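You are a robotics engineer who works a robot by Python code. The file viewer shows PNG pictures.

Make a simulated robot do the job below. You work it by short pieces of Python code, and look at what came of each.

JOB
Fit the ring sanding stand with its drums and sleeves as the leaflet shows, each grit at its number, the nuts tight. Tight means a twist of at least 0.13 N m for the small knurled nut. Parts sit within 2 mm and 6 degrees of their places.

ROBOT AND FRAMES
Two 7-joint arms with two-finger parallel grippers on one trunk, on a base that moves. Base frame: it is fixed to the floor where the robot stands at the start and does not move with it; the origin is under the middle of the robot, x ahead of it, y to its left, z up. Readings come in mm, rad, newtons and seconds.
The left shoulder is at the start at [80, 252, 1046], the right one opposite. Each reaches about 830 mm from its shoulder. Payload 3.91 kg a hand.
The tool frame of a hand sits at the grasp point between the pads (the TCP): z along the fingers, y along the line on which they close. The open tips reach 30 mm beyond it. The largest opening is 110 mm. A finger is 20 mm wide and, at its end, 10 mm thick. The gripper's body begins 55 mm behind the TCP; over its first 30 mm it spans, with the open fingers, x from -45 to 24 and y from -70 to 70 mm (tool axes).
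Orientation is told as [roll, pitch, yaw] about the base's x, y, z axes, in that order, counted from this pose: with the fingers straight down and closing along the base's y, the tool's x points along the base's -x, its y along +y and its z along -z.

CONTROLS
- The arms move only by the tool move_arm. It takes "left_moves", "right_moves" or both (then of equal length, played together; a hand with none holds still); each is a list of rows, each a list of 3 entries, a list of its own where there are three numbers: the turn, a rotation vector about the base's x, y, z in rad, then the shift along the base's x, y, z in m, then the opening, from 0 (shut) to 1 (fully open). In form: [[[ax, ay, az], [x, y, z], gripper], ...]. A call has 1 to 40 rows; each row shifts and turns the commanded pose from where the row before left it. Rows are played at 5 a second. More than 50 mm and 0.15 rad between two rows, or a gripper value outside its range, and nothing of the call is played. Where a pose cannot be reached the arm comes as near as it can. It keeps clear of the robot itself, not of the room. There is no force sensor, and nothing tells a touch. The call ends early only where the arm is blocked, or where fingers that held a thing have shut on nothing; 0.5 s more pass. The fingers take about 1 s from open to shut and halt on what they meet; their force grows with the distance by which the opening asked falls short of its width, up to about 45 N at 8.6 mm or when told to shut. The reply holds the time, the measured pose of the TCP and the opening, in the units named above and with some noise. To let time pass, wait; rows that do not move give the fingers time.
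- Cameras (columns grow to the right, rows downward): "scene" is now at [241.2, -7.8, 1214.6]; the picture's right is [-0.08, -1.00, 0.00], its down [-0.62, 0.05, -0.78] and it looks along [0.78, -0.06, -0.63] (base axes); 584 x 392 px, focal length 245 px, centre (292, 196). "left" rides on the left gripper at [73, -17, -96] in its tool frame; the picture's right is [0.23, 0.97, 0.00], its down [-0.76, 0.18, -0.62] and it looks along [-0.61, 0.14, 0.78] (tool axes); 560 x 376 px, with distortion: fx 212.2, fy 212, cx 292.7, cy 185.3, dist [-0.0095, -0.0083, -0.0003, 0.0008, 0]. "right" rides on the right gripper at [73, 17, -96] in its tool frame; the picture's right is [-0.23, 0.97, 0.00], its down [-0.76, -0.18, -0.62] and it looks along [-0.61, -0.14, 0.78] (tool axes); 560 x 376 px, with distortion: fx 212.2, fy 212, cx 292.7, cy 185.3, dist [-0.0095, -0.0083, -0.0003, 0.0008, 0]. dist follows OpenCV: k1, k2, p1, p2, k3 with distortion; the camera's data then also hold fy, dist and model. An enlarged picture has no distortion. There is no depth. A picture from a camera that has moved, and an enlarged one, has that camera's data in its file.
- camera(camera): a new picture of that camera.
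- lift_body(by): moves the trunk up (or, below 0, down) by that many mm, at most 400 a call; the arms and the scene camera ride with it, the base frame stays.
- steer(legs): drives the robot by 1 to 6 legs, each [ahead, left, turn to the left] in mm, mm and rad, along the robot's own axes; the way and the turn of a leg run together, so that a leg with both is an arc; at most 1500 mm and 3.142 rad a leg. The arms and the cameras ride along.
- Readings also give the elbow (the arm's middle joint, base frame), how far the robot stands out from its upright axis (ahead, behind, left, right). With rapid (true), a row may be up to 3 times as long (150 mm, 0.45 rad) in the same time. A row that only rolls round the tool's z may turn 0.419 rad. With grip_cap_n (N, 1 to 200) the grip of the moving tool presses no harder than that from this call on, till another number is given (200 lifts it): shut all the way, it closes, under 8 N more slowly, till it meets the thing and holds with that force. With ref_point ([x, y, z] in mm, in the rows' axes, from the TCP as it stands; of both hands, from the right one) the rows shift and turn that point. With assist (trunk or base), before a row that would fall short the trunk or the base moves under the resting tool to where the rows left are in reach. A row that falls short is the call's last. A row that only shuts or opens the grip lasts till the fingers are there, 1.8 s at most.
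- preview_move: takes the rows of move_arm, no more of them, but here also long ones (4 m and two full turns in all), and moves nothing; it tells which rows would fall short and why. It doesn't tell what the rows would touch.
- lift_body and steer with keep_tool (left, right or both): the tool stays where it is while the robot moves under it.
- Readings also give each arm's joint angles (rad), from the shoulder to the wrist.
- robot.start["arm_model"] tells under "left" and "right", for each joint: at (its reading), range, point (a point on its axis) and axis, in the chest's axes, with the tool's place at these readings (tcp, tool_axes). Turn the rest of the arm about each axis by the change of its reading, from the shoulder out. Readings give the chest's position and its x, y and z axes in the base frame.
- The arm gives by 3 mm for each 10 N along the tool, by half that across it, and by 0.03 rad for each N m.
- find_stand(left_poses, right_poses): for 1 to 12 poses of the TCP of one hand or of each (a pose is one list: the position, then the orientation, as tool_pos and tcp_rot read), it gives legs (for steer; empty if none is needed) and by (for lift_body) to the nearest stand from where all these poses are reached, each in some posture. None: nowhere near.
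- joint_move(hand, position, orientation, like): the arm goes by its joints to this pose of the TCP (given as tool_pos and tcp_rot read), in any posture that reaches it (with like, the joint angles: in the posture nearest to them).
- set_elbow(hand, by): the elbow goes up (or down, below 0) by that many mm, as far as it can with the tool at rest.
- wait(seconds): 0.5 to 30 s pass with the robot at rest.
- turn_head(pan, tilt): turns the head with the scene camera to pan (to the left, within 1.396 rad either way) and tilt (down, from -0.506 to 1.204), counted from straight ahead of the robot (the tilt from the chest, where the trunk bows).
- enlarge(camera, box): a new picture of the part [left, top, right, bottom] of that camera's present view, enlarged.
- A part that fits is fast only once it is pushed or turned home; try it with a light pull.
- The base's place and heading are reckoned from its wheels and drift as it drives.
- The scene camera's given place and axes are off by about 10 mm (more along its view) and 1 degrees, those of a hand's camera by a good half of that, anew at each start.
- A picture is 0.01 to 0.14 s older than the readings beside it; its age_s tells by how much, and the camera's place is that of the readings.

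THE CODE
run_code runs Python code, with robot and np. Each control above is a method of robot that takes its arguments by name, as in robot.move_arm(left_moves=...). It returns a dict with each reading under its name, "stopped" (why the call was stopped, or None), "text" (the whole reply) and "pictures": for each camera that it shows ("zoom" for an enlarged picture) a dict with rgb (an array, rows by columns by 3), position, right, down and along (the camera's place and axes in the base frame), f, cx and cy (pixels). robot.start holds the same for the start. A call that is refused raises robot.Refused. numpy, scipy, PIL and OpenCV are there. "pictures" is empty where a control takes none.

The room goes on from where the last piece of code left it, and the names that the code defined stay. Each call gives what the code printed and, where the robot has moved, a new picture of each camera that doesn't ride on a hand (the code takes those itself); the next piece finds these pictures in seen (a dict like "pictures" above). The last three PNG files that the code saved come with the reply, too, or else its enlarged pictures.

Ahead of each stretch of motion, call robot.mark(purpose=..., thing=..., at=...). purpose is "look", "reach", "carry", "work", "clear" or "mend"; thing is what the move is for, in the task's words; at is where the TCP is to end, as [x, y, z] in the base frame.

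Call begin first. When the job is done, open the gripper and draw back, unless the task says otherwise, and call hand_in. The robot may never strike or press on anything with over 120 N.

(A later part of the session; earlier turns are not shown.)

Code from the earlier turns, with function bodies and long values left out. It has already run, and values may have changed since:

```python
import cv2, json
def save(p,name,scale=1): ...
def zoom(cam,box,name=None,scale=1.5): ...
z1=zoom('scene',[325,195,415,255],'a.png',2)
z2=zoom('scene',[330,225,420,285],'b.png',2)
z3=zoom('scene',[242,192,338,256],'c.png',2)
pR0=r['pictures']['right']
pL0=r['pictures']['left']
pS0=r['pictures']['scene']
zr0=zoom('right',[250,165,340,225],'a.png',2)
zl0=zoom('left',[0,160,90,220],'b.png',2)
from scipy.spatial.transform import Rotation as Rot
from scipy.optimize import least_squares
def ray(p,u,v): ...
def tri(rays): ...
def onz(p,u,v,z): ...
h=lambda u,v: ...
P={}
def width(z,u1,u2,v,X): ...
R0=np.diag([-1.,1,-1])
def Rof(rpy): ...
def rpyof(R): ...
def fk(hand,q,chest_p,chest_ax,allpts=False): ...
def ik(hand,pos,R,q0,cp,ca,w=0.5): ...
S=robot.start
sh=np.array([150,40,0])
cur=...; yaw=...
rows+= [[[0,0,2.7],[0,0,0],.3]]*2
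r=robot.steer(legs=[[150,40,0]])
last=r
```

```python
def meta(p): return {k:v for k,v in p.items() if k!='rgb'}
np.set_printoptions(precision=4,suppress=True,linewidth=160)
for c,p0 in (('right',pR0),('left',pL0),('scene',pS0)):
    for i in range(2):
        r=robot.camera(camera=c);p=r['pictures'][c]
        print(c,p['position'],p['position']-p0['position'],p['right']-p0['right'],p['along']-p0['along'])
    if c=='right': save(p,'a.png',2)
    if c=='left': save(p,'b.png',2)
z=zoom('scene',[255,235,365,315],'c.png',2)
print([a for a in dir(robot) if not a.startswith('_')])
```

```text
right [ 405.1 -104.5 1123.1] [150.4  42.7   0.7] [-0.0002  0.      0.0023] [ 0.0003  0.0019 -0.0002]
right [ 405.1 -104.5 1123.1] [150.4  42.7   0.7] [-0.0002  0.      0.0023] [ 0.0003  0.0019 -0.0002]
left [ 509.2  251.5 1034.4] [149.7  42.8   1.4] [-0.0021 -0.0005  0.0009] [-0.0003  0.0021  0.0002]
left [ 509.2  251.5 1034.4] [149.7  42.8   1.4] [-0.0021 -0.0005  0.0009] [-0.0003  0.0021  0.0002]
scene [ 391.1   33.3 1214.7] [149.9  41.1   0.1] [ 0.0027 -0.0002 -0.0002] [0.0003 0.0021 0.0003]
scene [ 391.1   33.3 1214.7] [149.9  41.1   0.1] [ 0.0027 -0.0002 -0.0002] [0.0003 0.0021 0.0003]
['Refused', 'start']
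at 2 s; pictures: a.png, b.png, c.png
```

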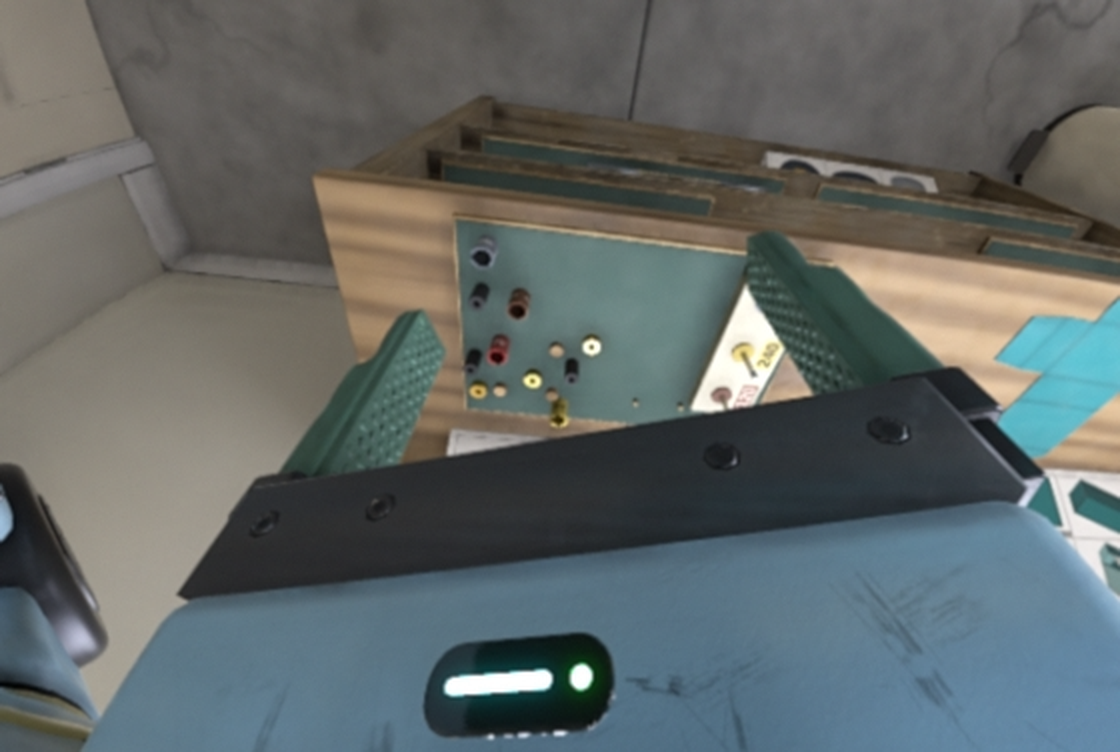

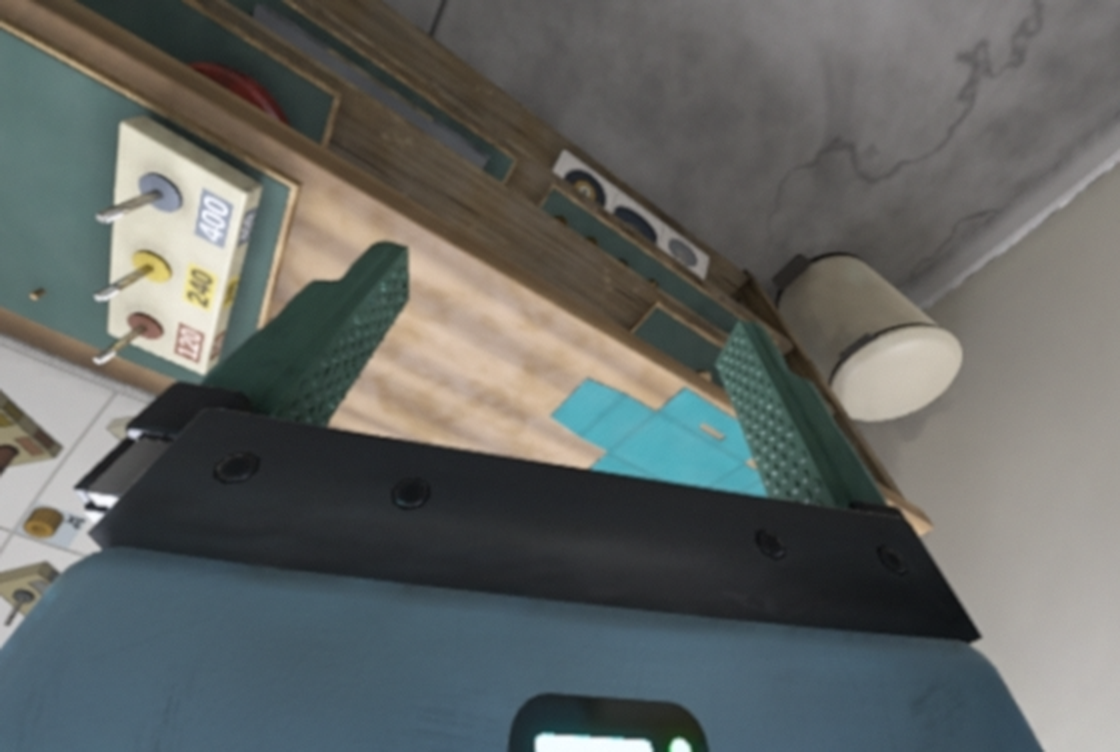

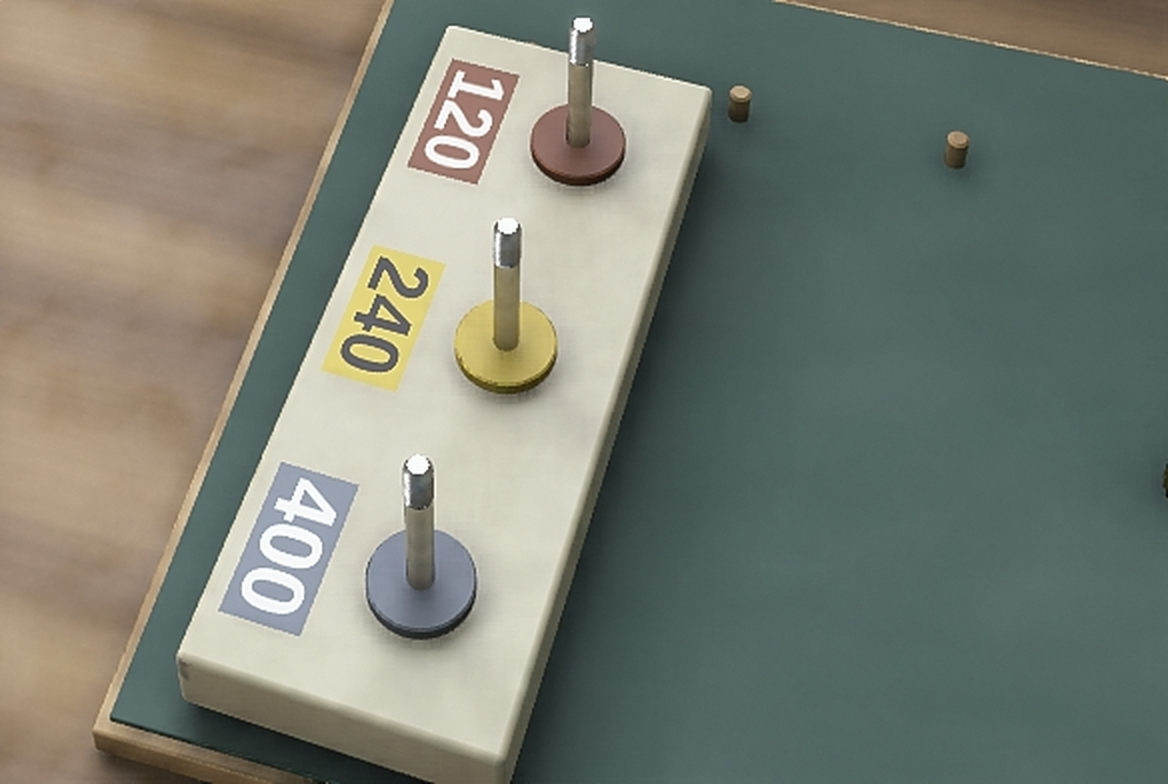

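```python
np.set_printoptions(precision=2,suppress=True,linewidth=160)
def proj(p,X):
    d=np.asarray(X,float)-p['position']; z=d@p['along']; x=d@p['right']/z; y=d@p['down']/z
    if 'dist' in p:
        k=p['dist'];r2=x*x+y*y;s=1+k[0]*r2+k[1]*r2*r2
        x,y=x*s+2*k[2]*x*y+k[3]*(r2+2*x*x),y*s+k[2]*(r2+2*y*y)+2*k[3]*x*y
    return np.stack([p['cx']+p['f']*x,p['cy']+p.get('fy',p['f'])*y],-1)
shots=[]
def shot(cam,boxes=(),at=(),mag=6):
    p=robot.camera(camera=cam)['pictures'][cam]; H,W=p['rgb'].shape[:2]
    s=dict(cam=cam,full=p,tiles=[],rd={k:v for k,v in last.items() if k not in('pictures','text')},obs={},id=len(shots))
    boxes=list(boxes)
    for X in at:
        u,v=proj(p,X); w=W/mag;hh=H/mag
        if not(0<u<W and 0<v<H) or (np.asarray(X)-p['position'])@p['along']<0: continue
        l=np.clip(u-w/2,0,W-w);t=np.clip(v-hh/2,0,H-hh); boxes.append([l,t,l+w,t+hh])
    for b in boxes: s['tiles'].append(zoom(cam,np.round(b)))
    shots.append(s); return s
def sheet(ims,name,cols=2,scale=1):
    ims=[i['rgb'] if isinstance(i,dict) else i for i in ims]
    H=max(i.shape[0] for i in ims);W=max(i.shape[1] for i in ims);rows=-(-len(ims)//cols)
    out=np.zeros((H*rows,W*cols,3),np.uint8)
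    for k,i in enumerate(ims): out[k//cols*H:k//cols*H+i.shape[0],k%cols*W:k%cols*W+i.shape[1]]=i
    save(dict(rgb=out),name,scale)
sR=shot('right',[[205,105,298,168],[222,155,315,218],[305,155,398,218]])
sL=shot('left',[[25,70,118,133],[8,122,101,185]])
sS=shot('scene',[[262,228,359,293],[255,255,352,320],[345,232,442,297],[385,290,482,355]])
sheet(sR['tiles']+sL['tiles'],'a.png');sheet(sS['tiles'],'b.png')
```

```text
at 2 s; pictures: a.png, b.png
```

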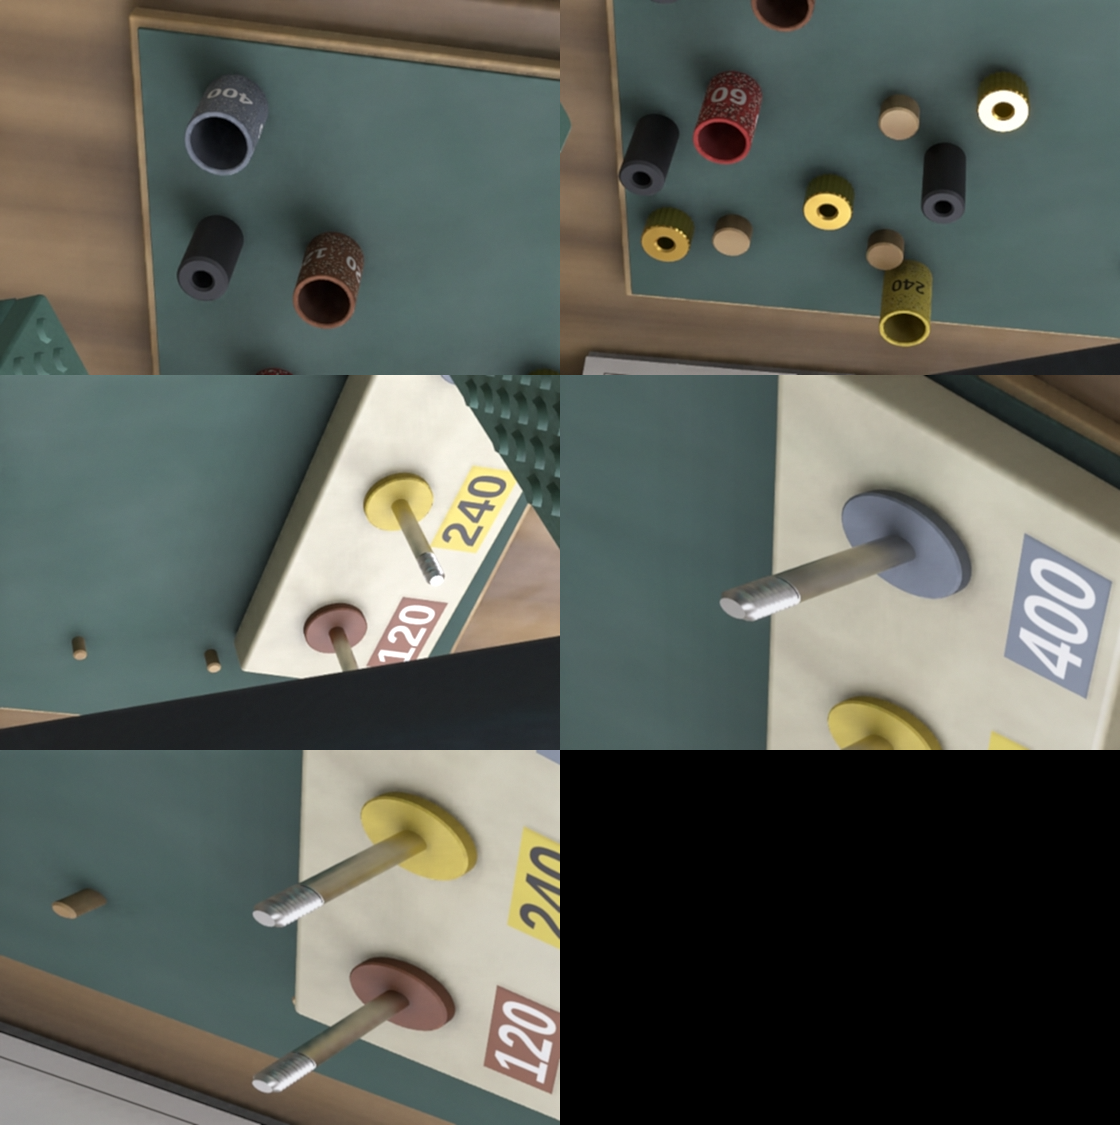

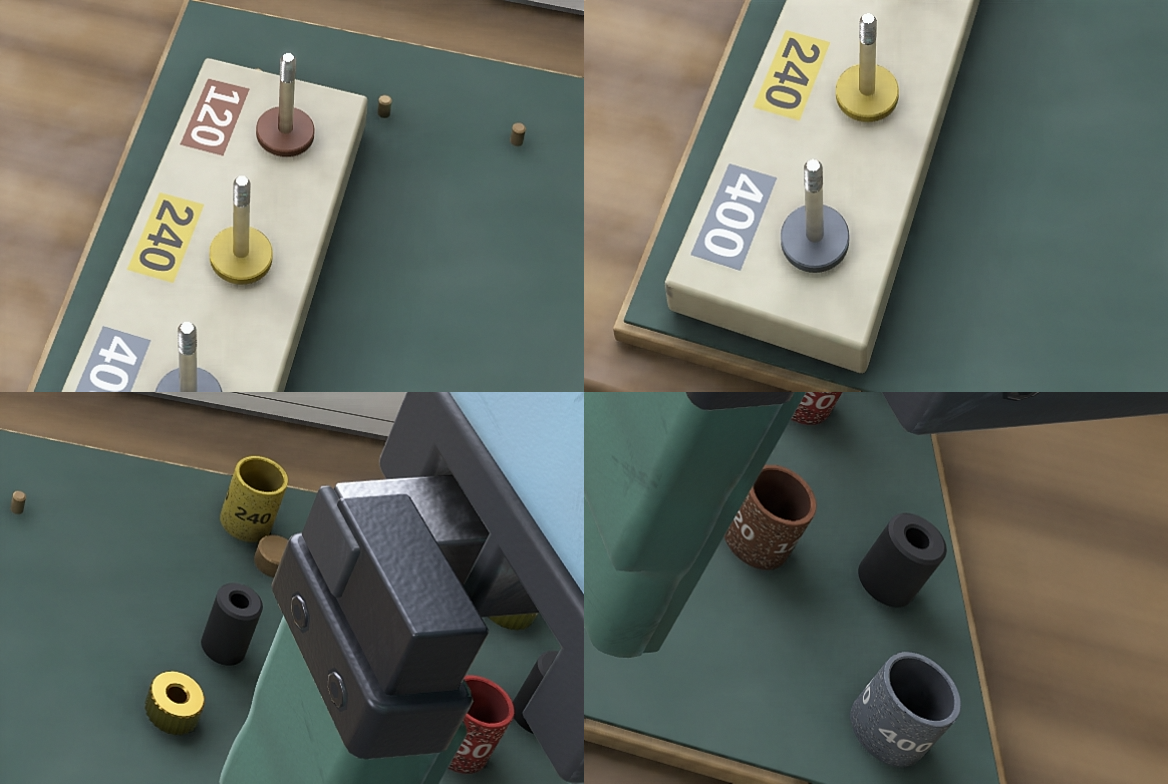

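```python
from scipy.ndimage import map_coordinates, gaussian_filter
def circ(c,r,th): return np.stack([c[0]+r*np.cos(th),c[1]+r*np.sin(th),c[2]+0*th+0*r],-1)
def samp(im,uv): return np.stack([map_coordinates(im[...,k],[uv[...,1],uv[...,0]],order=1,mode='nearest') for k in range(im.shape[2])],-1)
def fitc(p,uv,z,r,sign=0,win=0.8,search=0.0,mask=None,fixr=False):
    # horizontal circle at height z; sign +1: brighter outside, -1: brighter inside, 0: any colour edge
    im=gaussian_filter(np.sqrt(p['rgb'].astype(float)+4),(0.7,0.7,0))
    c=onz(p,uv[0],uv[1],z); th=np.linspace(0,2*np.pi,90,endpoint=False)
    if mask is not None: th=th[mask(th)]
    mmpx=((c-p['position'])@p['along'])/p['f']
    def grad(c,rr):
        d=max(mmpx*0.9,0.12)
        g=samp(im,proj(p,circ(c,rr+d,th[:,None])))-samp(im,proj(p,circ(c,rr-d,th[:,None])))
        return np.linalg.norm(g,axis=-1) if sign==0 else sign*g.sum(-1)/1.7
    if search:
        st=max(0.2,search/12);g=np.arange(-search,search+1e-6,st)
        sc=[(np.sqrt(np.clip(grad(c+[a,b,0],r+np.array([[-.2,0,.2]])).max(1),0,None)).mean(),a,b) for a in g for b in g]
        _,a,b=max(sc);c=c+[a,b,0]
    for w in (win,win*.6,win*.45):
        off=np.linspace(-w,w,41)[None]
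        g=grad(c,r+off); k=g.argmax(1); ok=(k>0)&(k<40)&(g.max(1)>0.15*np.percentile(g.max(1),70))
        pts=circ(c,r+off[0][k],th)[ok]
        if len(pts)<8: return None
        f=lambda x:np.hypot(pts[:,0]-x[0],pts[:,1]-x[1])-(r if fixr else x[2])
        s=least_squares(f,[c[0],c[1],r],loss='cauchy',f_scale=max(0.05,.3*mmpx))
        c=np.array([s.x[0],s.x[1],z]); r=r if fixr else s.x[2]
    return dict(c=c,r=r,pts=pts,q=float(np.sum(np.abs(f(s.x))<max(.1,.6*mmpx))/len(th)),uv=proj(p,c),p=p)
def crop(fit,size=190,R=None):
    p=fit['p'];uv=fit['uv']; e=proj(p,circ(fit['c'],fit['r'],np.linspace(0,6.283,40)))
    R=R or max(np.abs(proj(p,circ(fit['c'],max(fit['r']*1.35,fit['r']+2.5),np.linspace(0,6.283,40)))-uv).max(),8); k=size/2/R
    M=np.array([[k,0,size/2-k*uv[0]],[0,k,size/2-k*uv[1]]]); im=cv2.warpAffine(p['rgb'],M,(size,size),flags=cv2.INTER_CUBIC)
    im=(255*(im/255.)**0.75).astype(np.uint8)
    for a in list(e)+[uv]: cv2.circle(im,tuple(np.round((M@[a[0],a[1],1])*16).astype(int).tolist()),12,(255,0,255),-1,cv2.LINE_AA,4)
    cv2.putText(im,'%s %.2f q%.2f'%(fit.get('n',''),fit['r'],fit['q']),(2,12),0,0.42,(0,255,255),1)
    return im
KIND={'s':(8.3,1),'d':(2.9,1),'n':(2.9,1),'w':(6.7,-1),'c':(11,0),'p':(1.9,-1)}
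for n,x in dict(c120=[742,-37,768],c240=[689,-14,768],c400=[636,8.6,768],p120=[742,-37,808.4],p240=[689,-14,808.4],p400=[636,8.6,808.4]).items(): P[n]=np.array(x,float)
def addobs(s,n,ti,uv,search=1.2,**kw):
    r,sg=KIND[n[0]]; f=fitc(s['tiles'][ti],uv,P[n][2],r,sg,search=search,**kw)
    if f is None: print('no fit',n); return np.zeros((190,190,3),np.uint8)
    f['n']='%d:%s'%(s['id'],n); s['obs'][n]=f; return crop(f)
ims=[]
for n,ti,uv in [('s400',0,(219,143)),('dC',0,(203,279)),('s120',0,(325,300)),('dB',1,(82,178)),('s60',1,(163,141)),('nC',1,(105,243)),('w3',1,(171,239)),('nB',1,(268,211)),('w1',1,(339,122)),('nA',1,(443,110)),('dA',1,(383,207)),('w2',1,(325,254)),('s240',1,(345,328)),('c240',2,(399,129)),('c120',2,(335,255)),('p240',2,(437,204))]: ims.append(addobs(sR,n,ti,uv))
for n,ti,uv in [('c400',0,(342,170)),('p400',0,(175,234)),('c240',1,(416,88)),('p240',1,(266,167)),('c120',1,(399,245)),('p120',1,(265,335))]: ims.append(addobs(sL,n,ti,uv))
for n,ti,uv in [('c120',0,(285,129)),('p120',0,(288,57)),('c240',0,(241,252)),('p240',0,(242,181)),('c400',1,(231,236)),('p400',1,(229,165)),('s240',2,(261,83)),('dA',2,(239,207)),('nA',2,(177,302)),('s120',3,(197,104)),('dC',3,(333,146)),('s400',3,(337,298))]: ims.append(addobs(sS,n,ti,uv))
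sheet(ims,'a.png',cols=7)
```

```text
at 2 s; pictures: a.png
```

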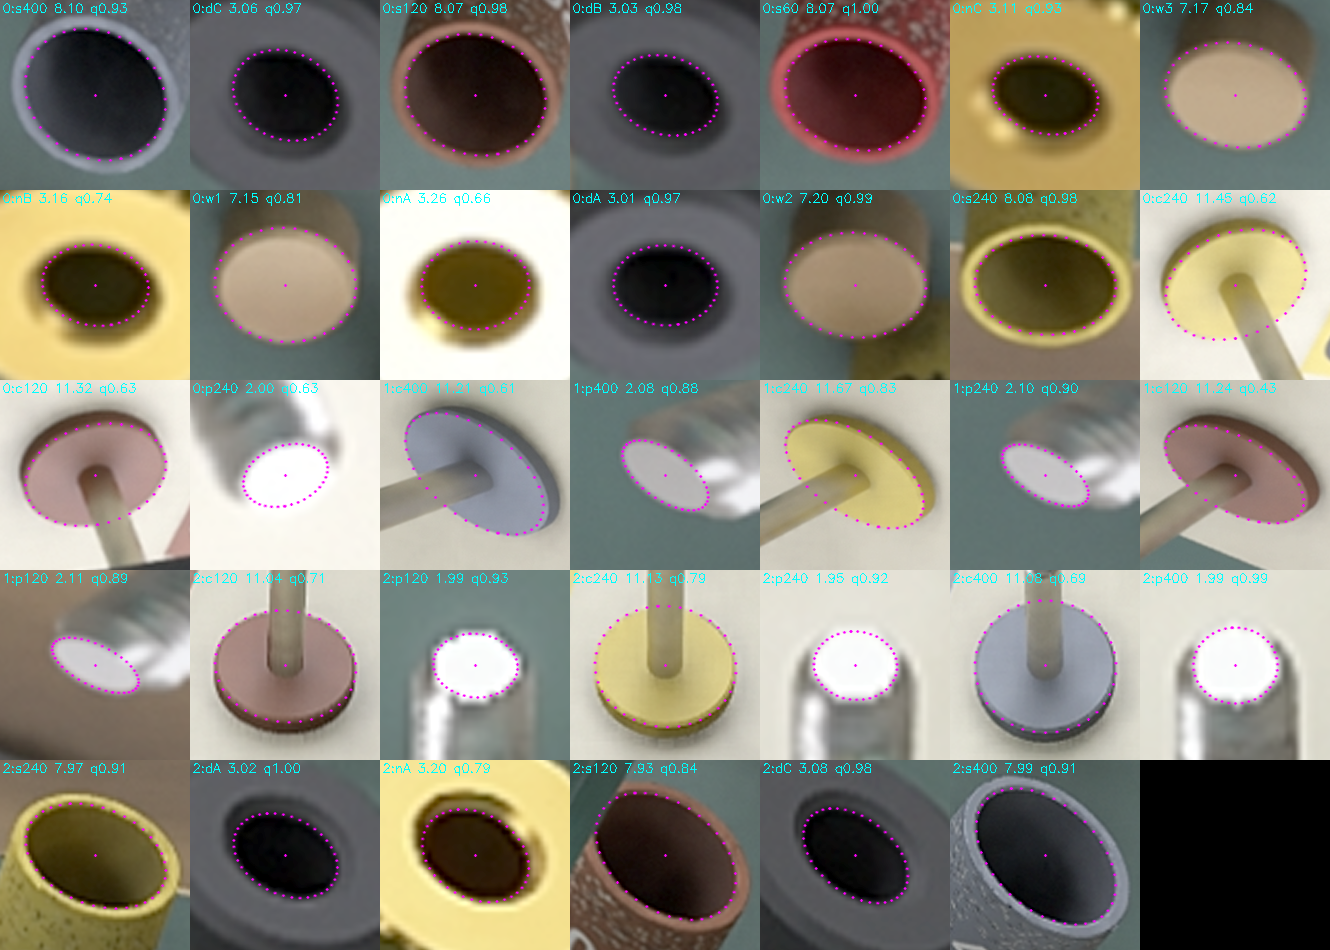

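```python
def oldshot(cam,full,tiles):
    s=dict(cam=cam,full=full,tiles=tiles,rd={k:v for k,v in S.items() if k not in('pictures','text','arm_model')},obs={},id=len(shots),old=True);shots.append(s);return s
oS=oldshot('scene',pS0,[z1,z2,z3]);oR=oldshot('right',pR0,[zr0]);oL=oldshot('left',pL0,[zl0])
KIND={'s':(8.05,1),'d':(3.03,1),'n':(3.1,1),'w':(7.15,-1),'c':(11.2,0),'p':(2.0,-1)}
ims=[]
for n,(ti,u,v) in dict(s400=(1,714,546),dC=(1,748,339),s120=(1,529,283),s240=(0,376,141),dA=(0,307,326),dB=(0,856,424),s60=(0,708,471),nA=(0,191,482),nB=(0,511,353),nC=(0,815,329),w1=(0,377,485),w2=(0,405,272),w3=(0,690,322),p120=(2,558,69),p240=(2,463,238),p400=(2,354,433),c120=(2,562,208),c240=(2,471,381),c400=(2,367,577)).items(): ims.append(addobs(oS,n,ti,h(u,v)))
for n,uv in dict(s400=(442,309),dC=(382,500),s120=(586,532)).items(): ims.append(addobs(oR,n,0,h(*uv)))
for n,uv in dict(s240=(230,617),dA=(242,403),nA=(486,243),w1=(211,177)).items(): ims.append(addobs(oL,n,0,h(*uv)))
sheet(ims,'a.png',cols=7)
def camR(p):
    U,_,Vt=np.linalg.svd(np.stack([p['right'],p['down'],p['along']],1));return U@Vt
rv=lambda v:Rot.from_rotvec(v).as_matrix()
CAL={c:np.zeros(6) for c in('scene','right','left')}
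def nominal(s): return s.get('nom') or (s['full']['position'],camR(s['full']))
def BA(verbose=True,use=None):
    ss=[s for s in (use or shots) if s['obs']]
    names=sorted({n for s in ss for n in s['obs']})
    x0=np.r_[CAL['scene'],CAL['right'],CAL['left'],np.zeros(3),np.concatenate([s.get('e',np.zeros(6)) for s in ss]),np.concatenate([P[n] for n in names])]
    o=21+6*len(ss); ix={n:i for i,n in enumerate(names)}
    data=[]
    for s in ss:
        ns=list(s['obs']);F=[s['obs'][n] for n in ns]
        data.append((np.array([ix[n] for n in ns]),np.array([[(f['uv'][0]-f['p']['cx'])/f['p']['f'],(f['uv'][1]-f['p']['cy'])/f['p']['f']] for f in F]),np.array([{'c':.25,'w':.15,'n':.15,'p':.1}.get(n[0],.07) for n in ns]),nominal(s)))
    groups=[[ix[n] for n in names if n[0]==k and n[-1]!='*'] for k in 'sdnwcp']
    def pose(x,i):
        s=ss[i];t,R=data[i][3];e=x[21+6*i:27+6*i];m=x[6*('scene','right','left').index(s['cam']):][:6]
        t=t+e[3:]+R@m[3:];R=rv(e[:3]/1000)@R@rv(m[:3]/1000)
        if s.get('old'): Q=rv([0,0,x[20]/1000]);t=Q@t+[x[18],x[19],0];R=Q@R
        return t,R
    def f(x,split=False):
        X=x[o:].reshape(-1,3);res=[]
        for i,s in enumerate(ss):
            t,R=pose(x,i);idx,m,sg,_=data[i];d=(X[idx]-t)@R
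            e=(d[:,:2]-m*d[:,2:]); res.append(e if split else (e/np.hypot(sg[:,None],d[:,2:]*2e-4)).ravel())
        if split: return res
        res=np.concatenate(res); res=[np.sign(res)*np.sqrt(8*(np.sqrt(1+res**2/4)-1))]
        for i,s in enumerate(ss): res.append(x[21+6*i:27+6*i]/s.get('sig',np.array([1.5]*3+[.7]*3)))
        res+= [x[:6]/[12,12,12,7,7,12],x[6:12]/[7,7,7,4,4,6],x[12:18]/[7,7,7,4,4,6],x[18:21]/[3,3,5]]
        for g in groups:
            if len(g)>1: res.append((X[g,2]-X[g,2].mean())/.1)
        for k in('120','240','400'):
            if 'c'+k in ix and 'p'+k in ix: res.append((X[ix['c'+k],:2]-X[ix['p'+k],:2])/.05)
        res.append((x[o:]-x0[o:])/300)
        return np.concatenate(res)
    sol=least_squares(f,x0,method='lm');x=sol.x
    sd=np.sqrt(np.diag(np.linalg.inv(sol.jac.T@sol.jac)))
    for i,c in enumerate(('scene','right','left')): CAL[c]=x[6*i:6*i+6]
    for i,s in enumerate(ss): s['e']=x[21+6*i:27+6*i]; s['pose']=pose(x,i)
    for n in names: P[n]=x[o+3*ix[n]:][:3].copy()
    if verbose:
        print('cost',sol.cost,len(sol.fun)-len(x))
        for i,c in enumerate(('scene','right','left')): print(c,CAL[c],'+-',sd[6*i:6*i+6])
        print('odo',x[18:21])
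        for s,e in zip(ss,f(x,True)): print(s['id'],s['cam'],len(e),'rms %.2f max %.2f'%(np.sqrt((e**2).mean()),np.abs(e).max()),list(s['obs'])[np.abs(e).max(1).argmax()],s['e'])
        for n in names: print(n,P[n],'+-',sd[o+3*ix[n]:][:3])
BA()
```

```text
cost 9.868401312653969 145
scene [  5.84 -10.1   13.96   2.14  -2.86 -19.46] +- [2.6  3.98 3.41 2.89 2.93 4.23]
right [ 0.44 -4.76  5.73  1.12  1.03  1.98] +- [2.89 3.72 3.89 3.37 2.78 4.02]
left [-0.74  3.56 -7.64 -0.08 -1.62  2.9 ] +- [2.82 3.52 4.32 3.4  2.83 4.35]
odo [0.74 1.97 1.44]
0 right 16 rms 0.05 max 0.16 c120 [-0.27  0.19 -0.13  0.06 -0.14  0.03]
1 left 6 rms 0.09 max 0.23 c240 [ 0.07  0.41 -0.21 -0.19 -0.2  -0.18]
2 scene 12 rms 0.04 max 0.08 c120 [0.46 0.15 0.31 0.08 0.23 0.03]
3 scene 19 rms 0.05 max 0.13 c240 [-0.19 -0.26 -0.32 -0.12 -0.25  0.03]
4 right 3 rms 0.03 max 0.05 s120 [ 0.26 -0.17 -0.21 -0.01  0.16 -0.03]
5 left 4 rms 0.04 max 0.07 w1 [-0.15 -0.47  0.59  0.17  0.19  0.12]
c120 [750.53 -29.27 770.  ] +- [5.3  3.3  5.57]
c240 [695.73  -5.79 769.96] +- [4.75 3.1  5.57]
c400 [640.9   17.69 769.99] +- [4.27 2.95 5.57]
dA [ 683.8  -185.09  775.41] +- [4.77 4.32 5.51]
dB [ 646.43 -284.75  775.39] +- [4.59 5.29 5.51]
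dC [ 574.62 -247.69  775.39] +- [4.04 4.82 5.51]
nA [ 659.98 -157.22  757.17] +- [4.55 4.05 5.68]
nB [ 689.79 -232.05  757.17] +- [4.89 4.8  5.69]
nC [ 690.81 -297.87  757.17] +- [4.99 5.5  5.69]
p120 [750.53 -29.27 811.17] +- [5.3  3.3  5.17]
p240 [695.73  -5.79 811.16] +- [4.75 3.1  5.17]
p400 [640.9   17.7  811.16] +- [4.27 2.95 5.17]
s120 [ 591.45 -213.52  775.16] +- [4.09 4.49 5.52]
s240 [ 739.81 -215.17  775.12] +- [5.33 4.69 5.52]
s400 [ 534.02 -225.85  775.14] +- [3.8  4.57 5.52]
s60 [ 637.91 -251.53  775.13] +- [4.47 4.92 5.52]
w1 [ 658.96 -195.59  754.46] +- [4.59 4.4  5.73]
w2 [ 719.41 -218.46  754.46] +- [5.16 4.7  5.73]
w3 [ 698.21 -274.37  754.46] +- [5.03 5.25 5.73]
at 2 s; pictures: a.png
```

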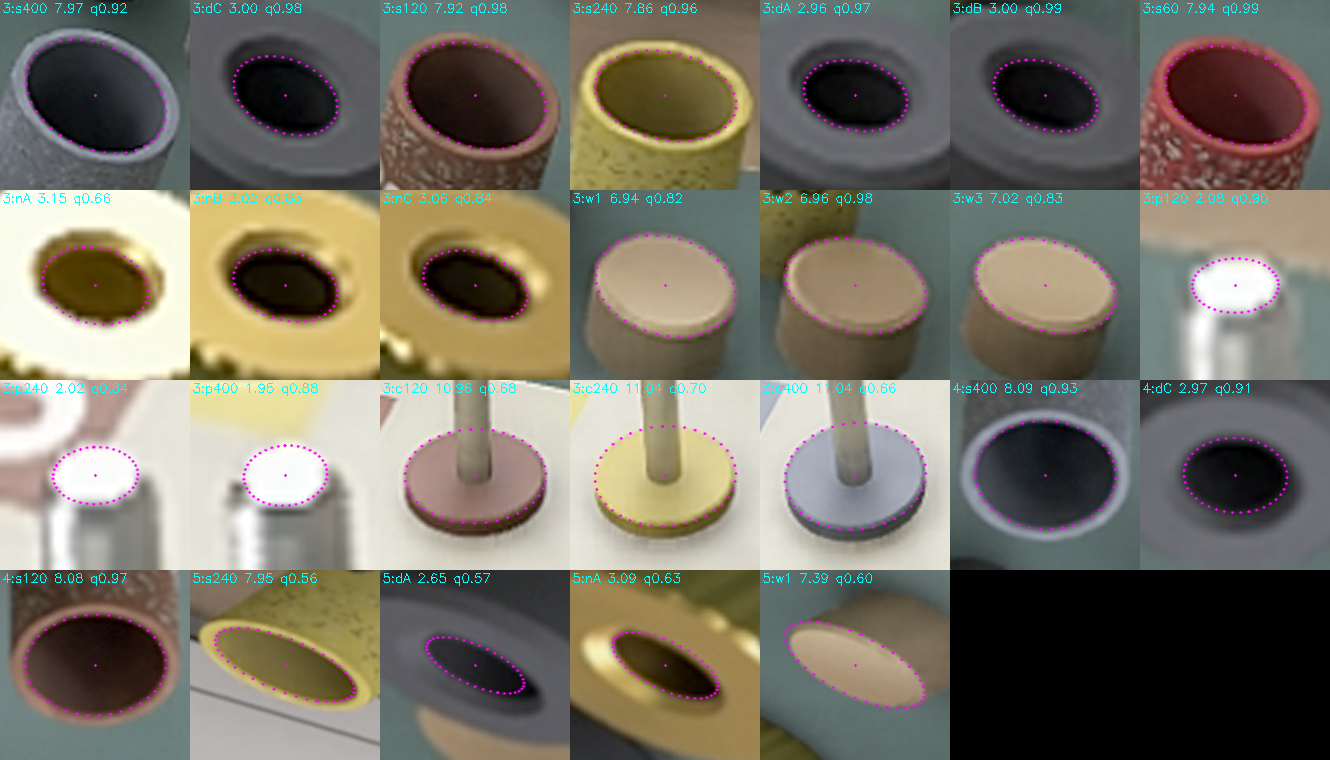

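```python
fo=shot('right',[[160,145,253,208],[345,105,438,168]])
fs=shot('scene',[[350,280,447,345],[480,270,577,335]])
sheet(fo['tiles'],'a.png',cols=1,scale=2);sheet(fs['tiles'],'b.png',cols=2,scale=1)
```

```text
at 2 s; pictures: a.png, b.png
```

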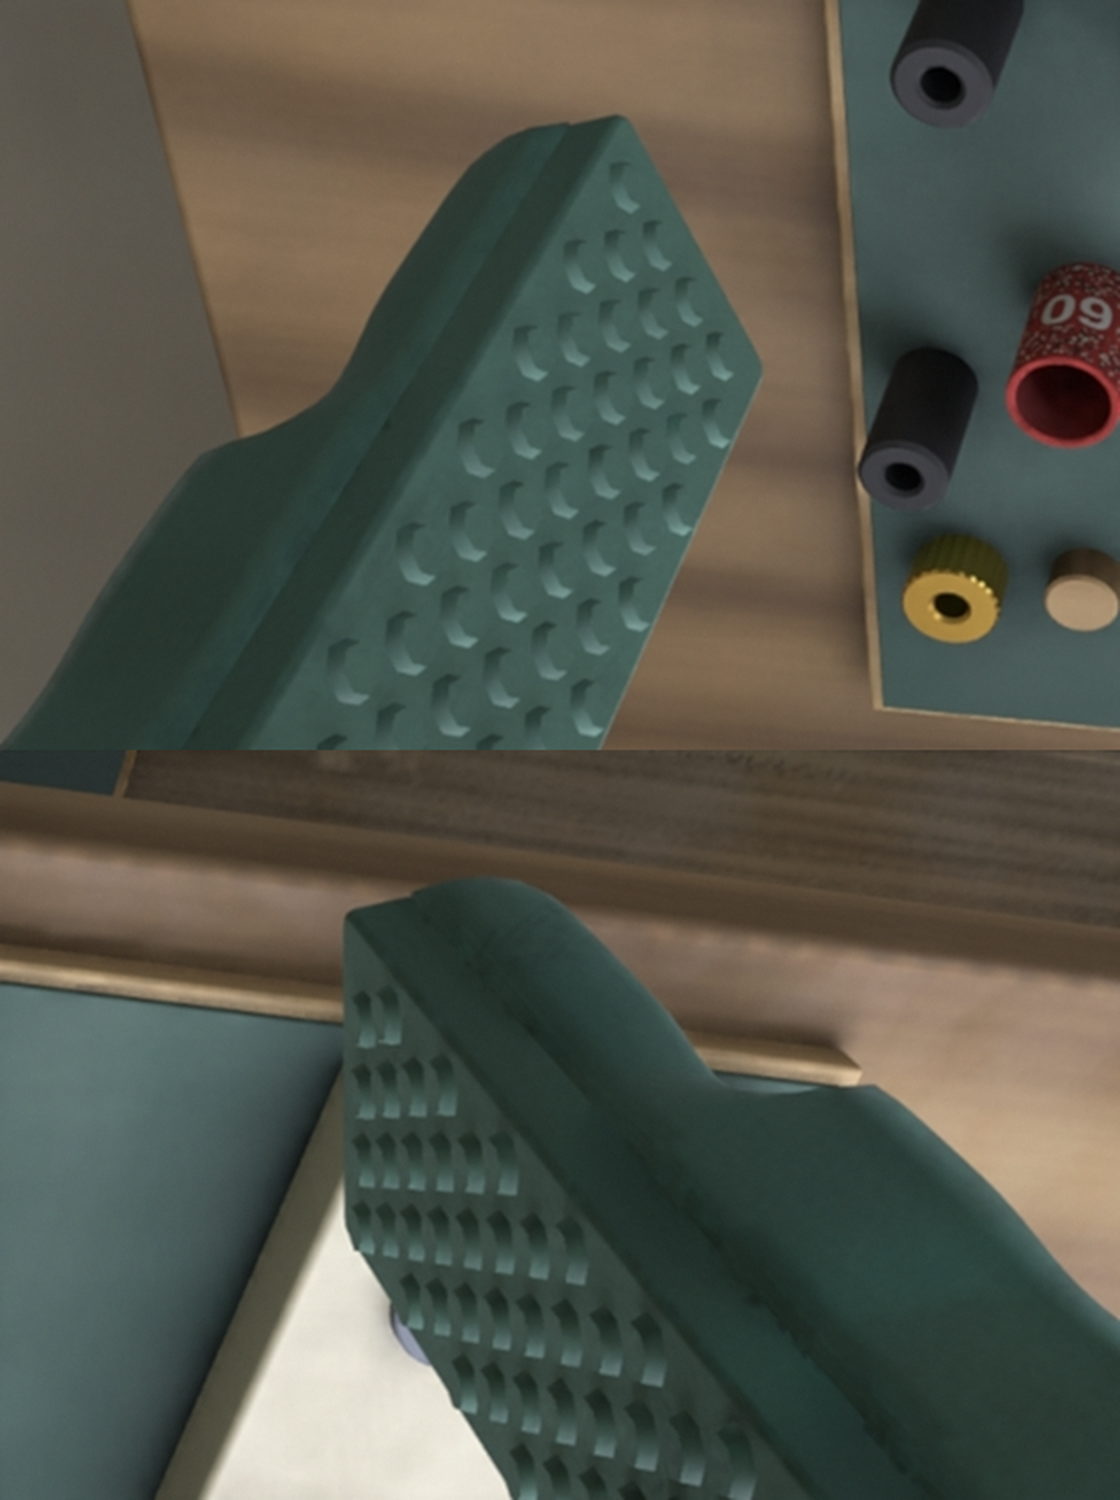

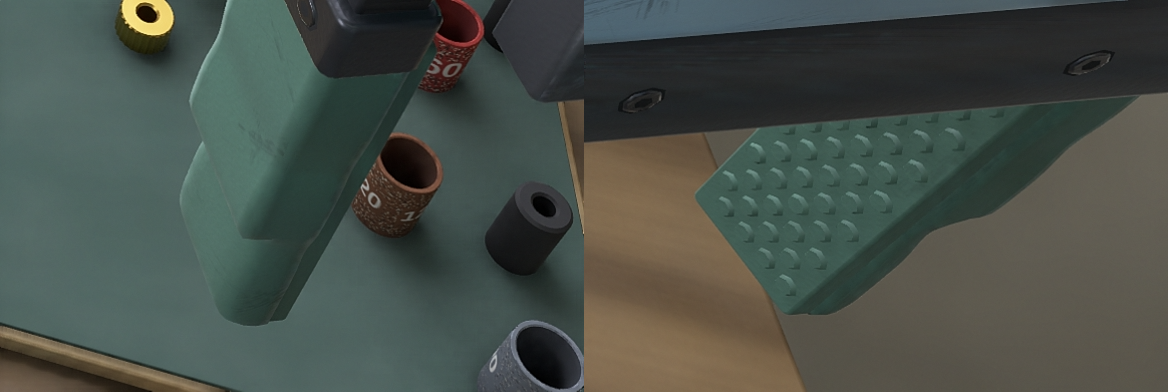

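```python
rt=np.array([-0.2268,0.9739,0]);al=np.array([-0.607,-0.14135,0.782]);al/=np.linalg.norm(al);rt/=np.linalg.norm(rt)
RM=np.stack([rt,np.cross(al,rt),al],1);TM=np.array([73.,17,-96])
def nrm(p,uv): return np.array([(uv[0]-p['cx'])/p['f'],(uv[1]-p['cy'])/p['f']])
def mount(m=None):
    m=CAL['right'] if m is None else m
    return TM+RM@m[3:],RM@rv(m[:3]/1000)
FT=[(110.3,1,-1,nrm(fo['tiles'][0],h(625,117))),(110.3,-1,-1,nrm(fo['tiles'][0],h(763,367))),(110.3,1,1,nrm(fo['tiles'][1],h(346,163))),(110.3,-1,1,nrm(fo['tiles'][1],h(347,478)))]
for m in (np.zeros(6),CAL['right']):
    t,R=mount(m)
    for w,sx,sy,n in FT:
        d=R@np.r_[n,1];print(sx,sy,t+d*(30-t[2])/d[2])
RAD={'s':9.8,'d':7.9,'n':9.3,'w':7.4}
def clearance(n,yaw,w,others):
    c,s=np.cos(yaw),np.sin(yaw);best=(99,'')
    for m in others:
        if m==n: continue
        d=P[m][:2]-P[n][:2];x=abs(c*d[0]+s*d[1]);y=abs(-s*d[0]+c*d[1])
        best=min(best,(np.hypot(max(x-10,0),max(y-w/2-12,w/2-y,0))-RAD[m[0]],m))
    return best
rest=[n for n in P if n[0] in 'sdnw']
yaws=[-1.7,-1.5,-1.3,-1.1,-0.9,-0.7,-.5,-.3,0,.3,.6]
print('     ',yaws)
for n in ['dC','dA','dB','s400','s120','s240','nA','nB','nC']:
    print(n,['%.0f%s'%clearance(n,y,2*RAD[n[0]]+12,rest) for y in yaws]);rest.remove(n)
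```

```text
1 -1 [ 13.8  -53.56  30.  ]
-1 -1 [ -4.47 -53.39  30.  ]
1 1 [14.79 53.95 30.  ]
-1 1 [-3.71 54.1  30.  ]
1 -1 [ 12.57 -52.86  30.  ]
-1 -1 [ -5.55 -52.81  30.  ]
1 1 [12.76 53.87 30.  ]
-1 1 [-5.59 53.88 30.  ]
      [-1.7, -1.5, -1.3, -1.1, -0.9, -0.7, -0.5, -0.3, 0, 0.3, 0.6]
dC ['9s400', '10s400', '9s120', '4s120', '1s120', '1s120', '2s120', '2s120', '1s120', '6s120', '9s400']
dA ['-4w1', '-7w1', '-7w1', '-6w1', '-7w1', '-5w1', '-1w1', '3w1', '5nA', '-0nA', '1nA']
dB ['10nC', '9nC', '10nC', '14nC', '12s60', '8s60', '4s60', '-1s60', '-2s60', '-1s60', '-3s60']
s400 ['19s120', '21s120', '21s120', '20s120', '20s120', '22s120', '26s120', '31s120', '38s120', '40s120', '35s120']
s120 ['22s60', '25s60', '30s60', '33w1', '33w1', '35w1', '38w1', '36s60', '28s60', '22s60', '21s60']
s240 ['-7w2', '-7w2', '-7w2', '-7w2', '-7w2', '-4w2', '-0w2', '3w2', '9w2', '9w2', '4w2']
nA ['23w1', '23w1', '20w1', '16w1', '12w1', '7w1', '3w1', '2w1', '4w1', '2w1', '6w1']
nB ['-0w2', '-4w2', '-3w2', '-2w2', '-3w2', '-3w2', '2w2', '7w2', '8w3', '8w3', '7w3']
nC ['11w3', '7w3', '3w3', '0w3', '-4w3', '-7w3', '-7w3', '-7w3', '-7w3', '-3w3', '2w3']
at 2 s; pictures: none, as the robot has not moved
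```

```python
LOG=[]
GR={'right':1.0,'left':1.0}
def log(r):
    global last
    last=r; LOG.append({k:v for k,v in r.items() if k not in('pictures','text')}); LOG[-1]['cmd']={k:(v[0].copy(),v[1].copy()) for k,v in CMD.items()}
CMD={'right':[np.array([477.5,-121.7,1027.0]),Rof([0,0,.002])],'left':[np.array([581.8,267,937.5]),Rof([0,0,.002])]}
log(last)
def play(rows,hand='right',quiet=False,**kw):
    r=robot.move_arm(**{hand+'_moves':rows},**kw)
    for a,d,g in rows: CMD[hand][0]=CMD[hand][0]+np.array(d)*1000; CMD[hand][1]=rv(a)@CMD[hand][1]; GR[hand]=g
    log(r)
    if r['stopped']: print('STOPPED',r['text'])
    elif not quiet: print('t',r['t'],'cmd',CMD[hand][0],np.round(rpyof(CMD[hand][1]),3).tolist(),'read',r[hand+'_tool_pos'],list(r[hand+'_tcp_rot']),'w',r[hand+'_gripper_width'],'q',list(r[hand+'_joint angles']),'chest',r['chest position'],r['trunk travel left (down, up)'])
    return r
def path(pts,blend=25):
    pts=[np.array(p,float) for p in pts]; out=[pts[0]]
    for a,b,c in zip(pts,pts[1:],pts[2:]):
        la,lc=np.linalg.norm(a-b),np.linalg.norm(c-b)
        p0=b+(a-b)/la*min(blend,la*.5);p1=b+(c-b)/lc*min(blend,lc*.5)
        out+=[(1-t)**2*p0+2*t*(1-t)*b+t*t*p1 for t in np.linspace(0,1,15)]
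    out.append(pts[-1]);out=np.array(out)
    return out,np.r_[0,np.cumsum(np.linalg.norm(np.diff(out,axis=0),axis=1))]
def ease(n,ramp=2.5):
    i=np.arange(n)+.5; v=np.sin(np.clip(np.minimum(i,n-i)/ramp,0,1)*np.pi/2); return np.r_[0,np.cumsum(v)]/v.sum()
def mkrows(wps,turn=(0,0,0),w=None,hand='right',v=40,blend=25,span=(0,1),gspan=(0,1),n=1):
    # wps in commanded coordinates; turn is a rotation vector spread over span of the way; w opening in mm
    pp,s=path([CMD[hand][0]]+list(wps),blend); turn=np.array(turn,float); g0=GR[hand]; g1=g0 if w is None else w/110
    while True:
        e=ease(n); X=np.stack([np.interp(e*s[-1],s,pp[:,k]) for k in range(3)],1); a=np.clip((e-span[0])/(span[1]-span[0]),0,1)
        if np.diff(e).max()*s[-1]<=v and np.diff(a).max()*np.linalg.norm(turn)<=.148: break
        n+=1
    b=np.clip((e-gspan[0])/(gspan[1]-gspan[0]),0,1)
    return [[(turn*(a[i+1]-a[i])).tolist(),((X[i+1]-X[i])/1000).tolist(),float(g0+(g1-g0)*b[i+1])] for i in range(n)]
hover=P['dA']+[0,0,1+30+22]
mid=CMD['right'][0]+(hover-CMD['right'][0])*[.72,.72,.6]
robot.mark(purpose='reach',thing='first drum',at=(P['dA']+[0,0,16]).tolist())
r=play(mkrows([mid],[0,0,-.75],60));print(r['pictures'].keys())
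s=shot('right');save(s['full'],'a.png',2)
```

```text
t 3.9 cmd [ 626.03 -167.34  907.85] [0.0, 0.0, -0.748] read [626.6, -167.7, 907.2] [0.0, 0.001, -0.749] w 60.0 q [2.194, 0.829, -1.468, 1.981, 1.655, -1.682, 1.908] chest [214.7, 41.0, 1055.8] [-307.0, 207.0]
dict_keys([])
at 4 s; pictures: scene, a.png
```

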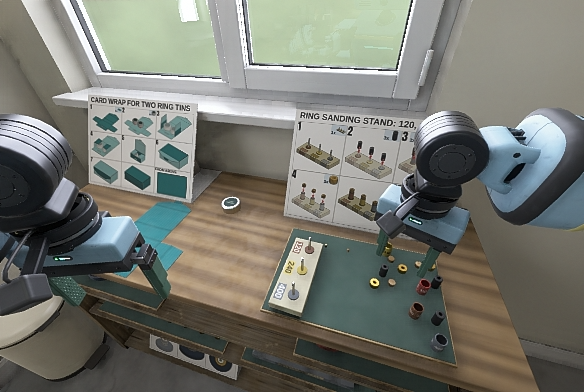

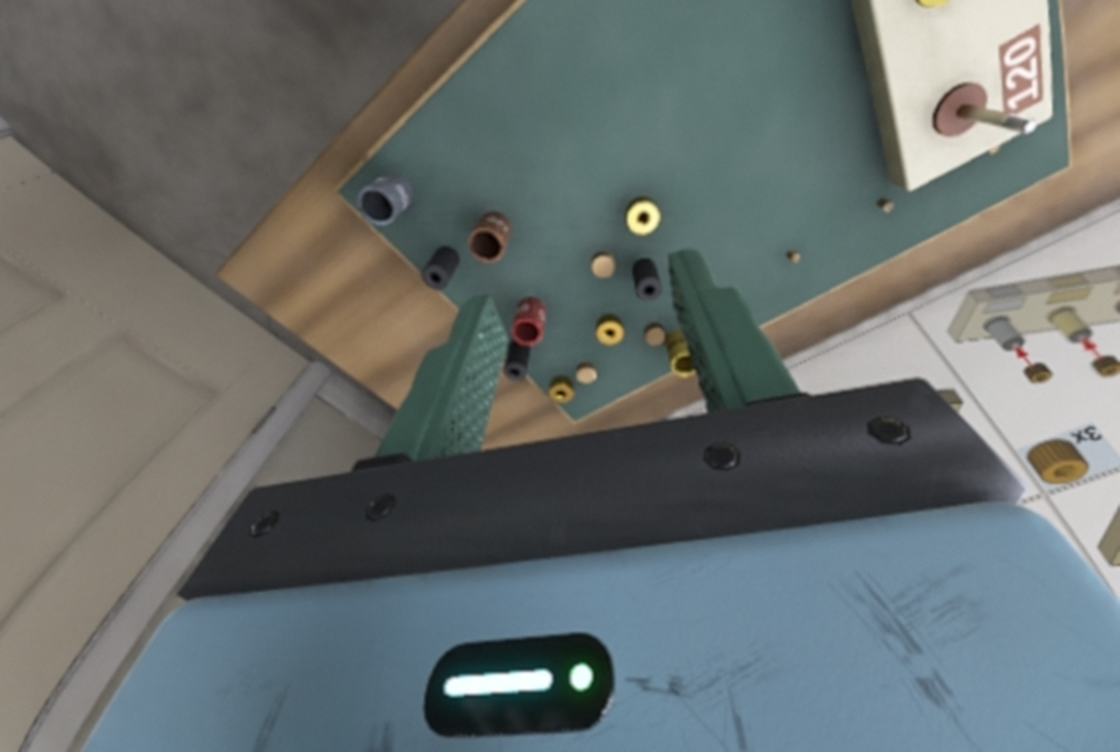

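```python
def calpose(s):
    if s['cam']=='scene' and 'SCENE' in globals(): return SCENE
    t,R=nominal(s);m=CAL[s['cam']];return t+R@m[3:],R@rv(m[:3]/1000)
def withpose(p,pose):
    q=dict(p);q['position']=pose[0];q['right'],q['down'],q['along']=pose[1].T;return q
def tilefor(s,X,R=12,mag=6):
    pose=calpose(s);ring=circ(X,R,np.linspace(0,6.28,12))
    for i,t in enumerate(s['tiles']):
        uv=proj(t,ring);H,W=t['rgb'].shape[:2]
        if uv.min()>3 and uv[:,0].max()<W-3 and uv[:,1].max()<H-3: return i
    p=withpose(s['full'],pose);H,W=p['rgb'].shape[:2];u,v=proj(p,X)
    if not(3<u<W-3 and 3<v<H-3): return None
    ext=np.ptp(proj(p,ring),axis=0)*1.25;w=max(W/mag,ext[0],ext[1]*W/H);hh=w*H/W
    l=np.clip(u-w/2,0,W-w);t=np.clip(v-hh/2,0,H-hh)
    s['tiles'].append(withpose(zoom(s['cam'],np.round([l,t,l+w,t+hh])),pose));return len(s['tiles'])-1
def measure(cam,names,search=2.5,s=None,qmin=.4):
    s=s or shot(cam);ims=[]
    for n in names:
        ti=tilefor(s,P[n],KIND[n[0]][0]+search+1)
        if ti is None: continue
        ims.append(addobs(s,n,ti,proj(s['tiles'][ti],P[n]),search=search))
        f=s['obs'].get(n)
        if f and (f['q']<qmin or abs(f['r']-KIND[n[0]][0])>.25+.03*f['r']): del s['obs'][n];print('dropped',n)
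    return s,ims
s,ims=measure('right',['s400','dC','s120','s60','dB','nC','w3','nB','w1','nA','dA','w2','c120','p120'],4,s)
s2,ims2=measure('scene',['s400','dC','s120','s60','dB','nB','w1','nA','dA','p120','p240','p400'],2)
sheet(ims+ims2,'a.png',cols=7)
f60=shot('right',[[200,130,293,193],[295,110,388,173]]);sheet(f60['tiles'],'b.png',cols=1,scale=2)
```

```text
dropped nA
at 4 s; pictures: a.png, b.png
```

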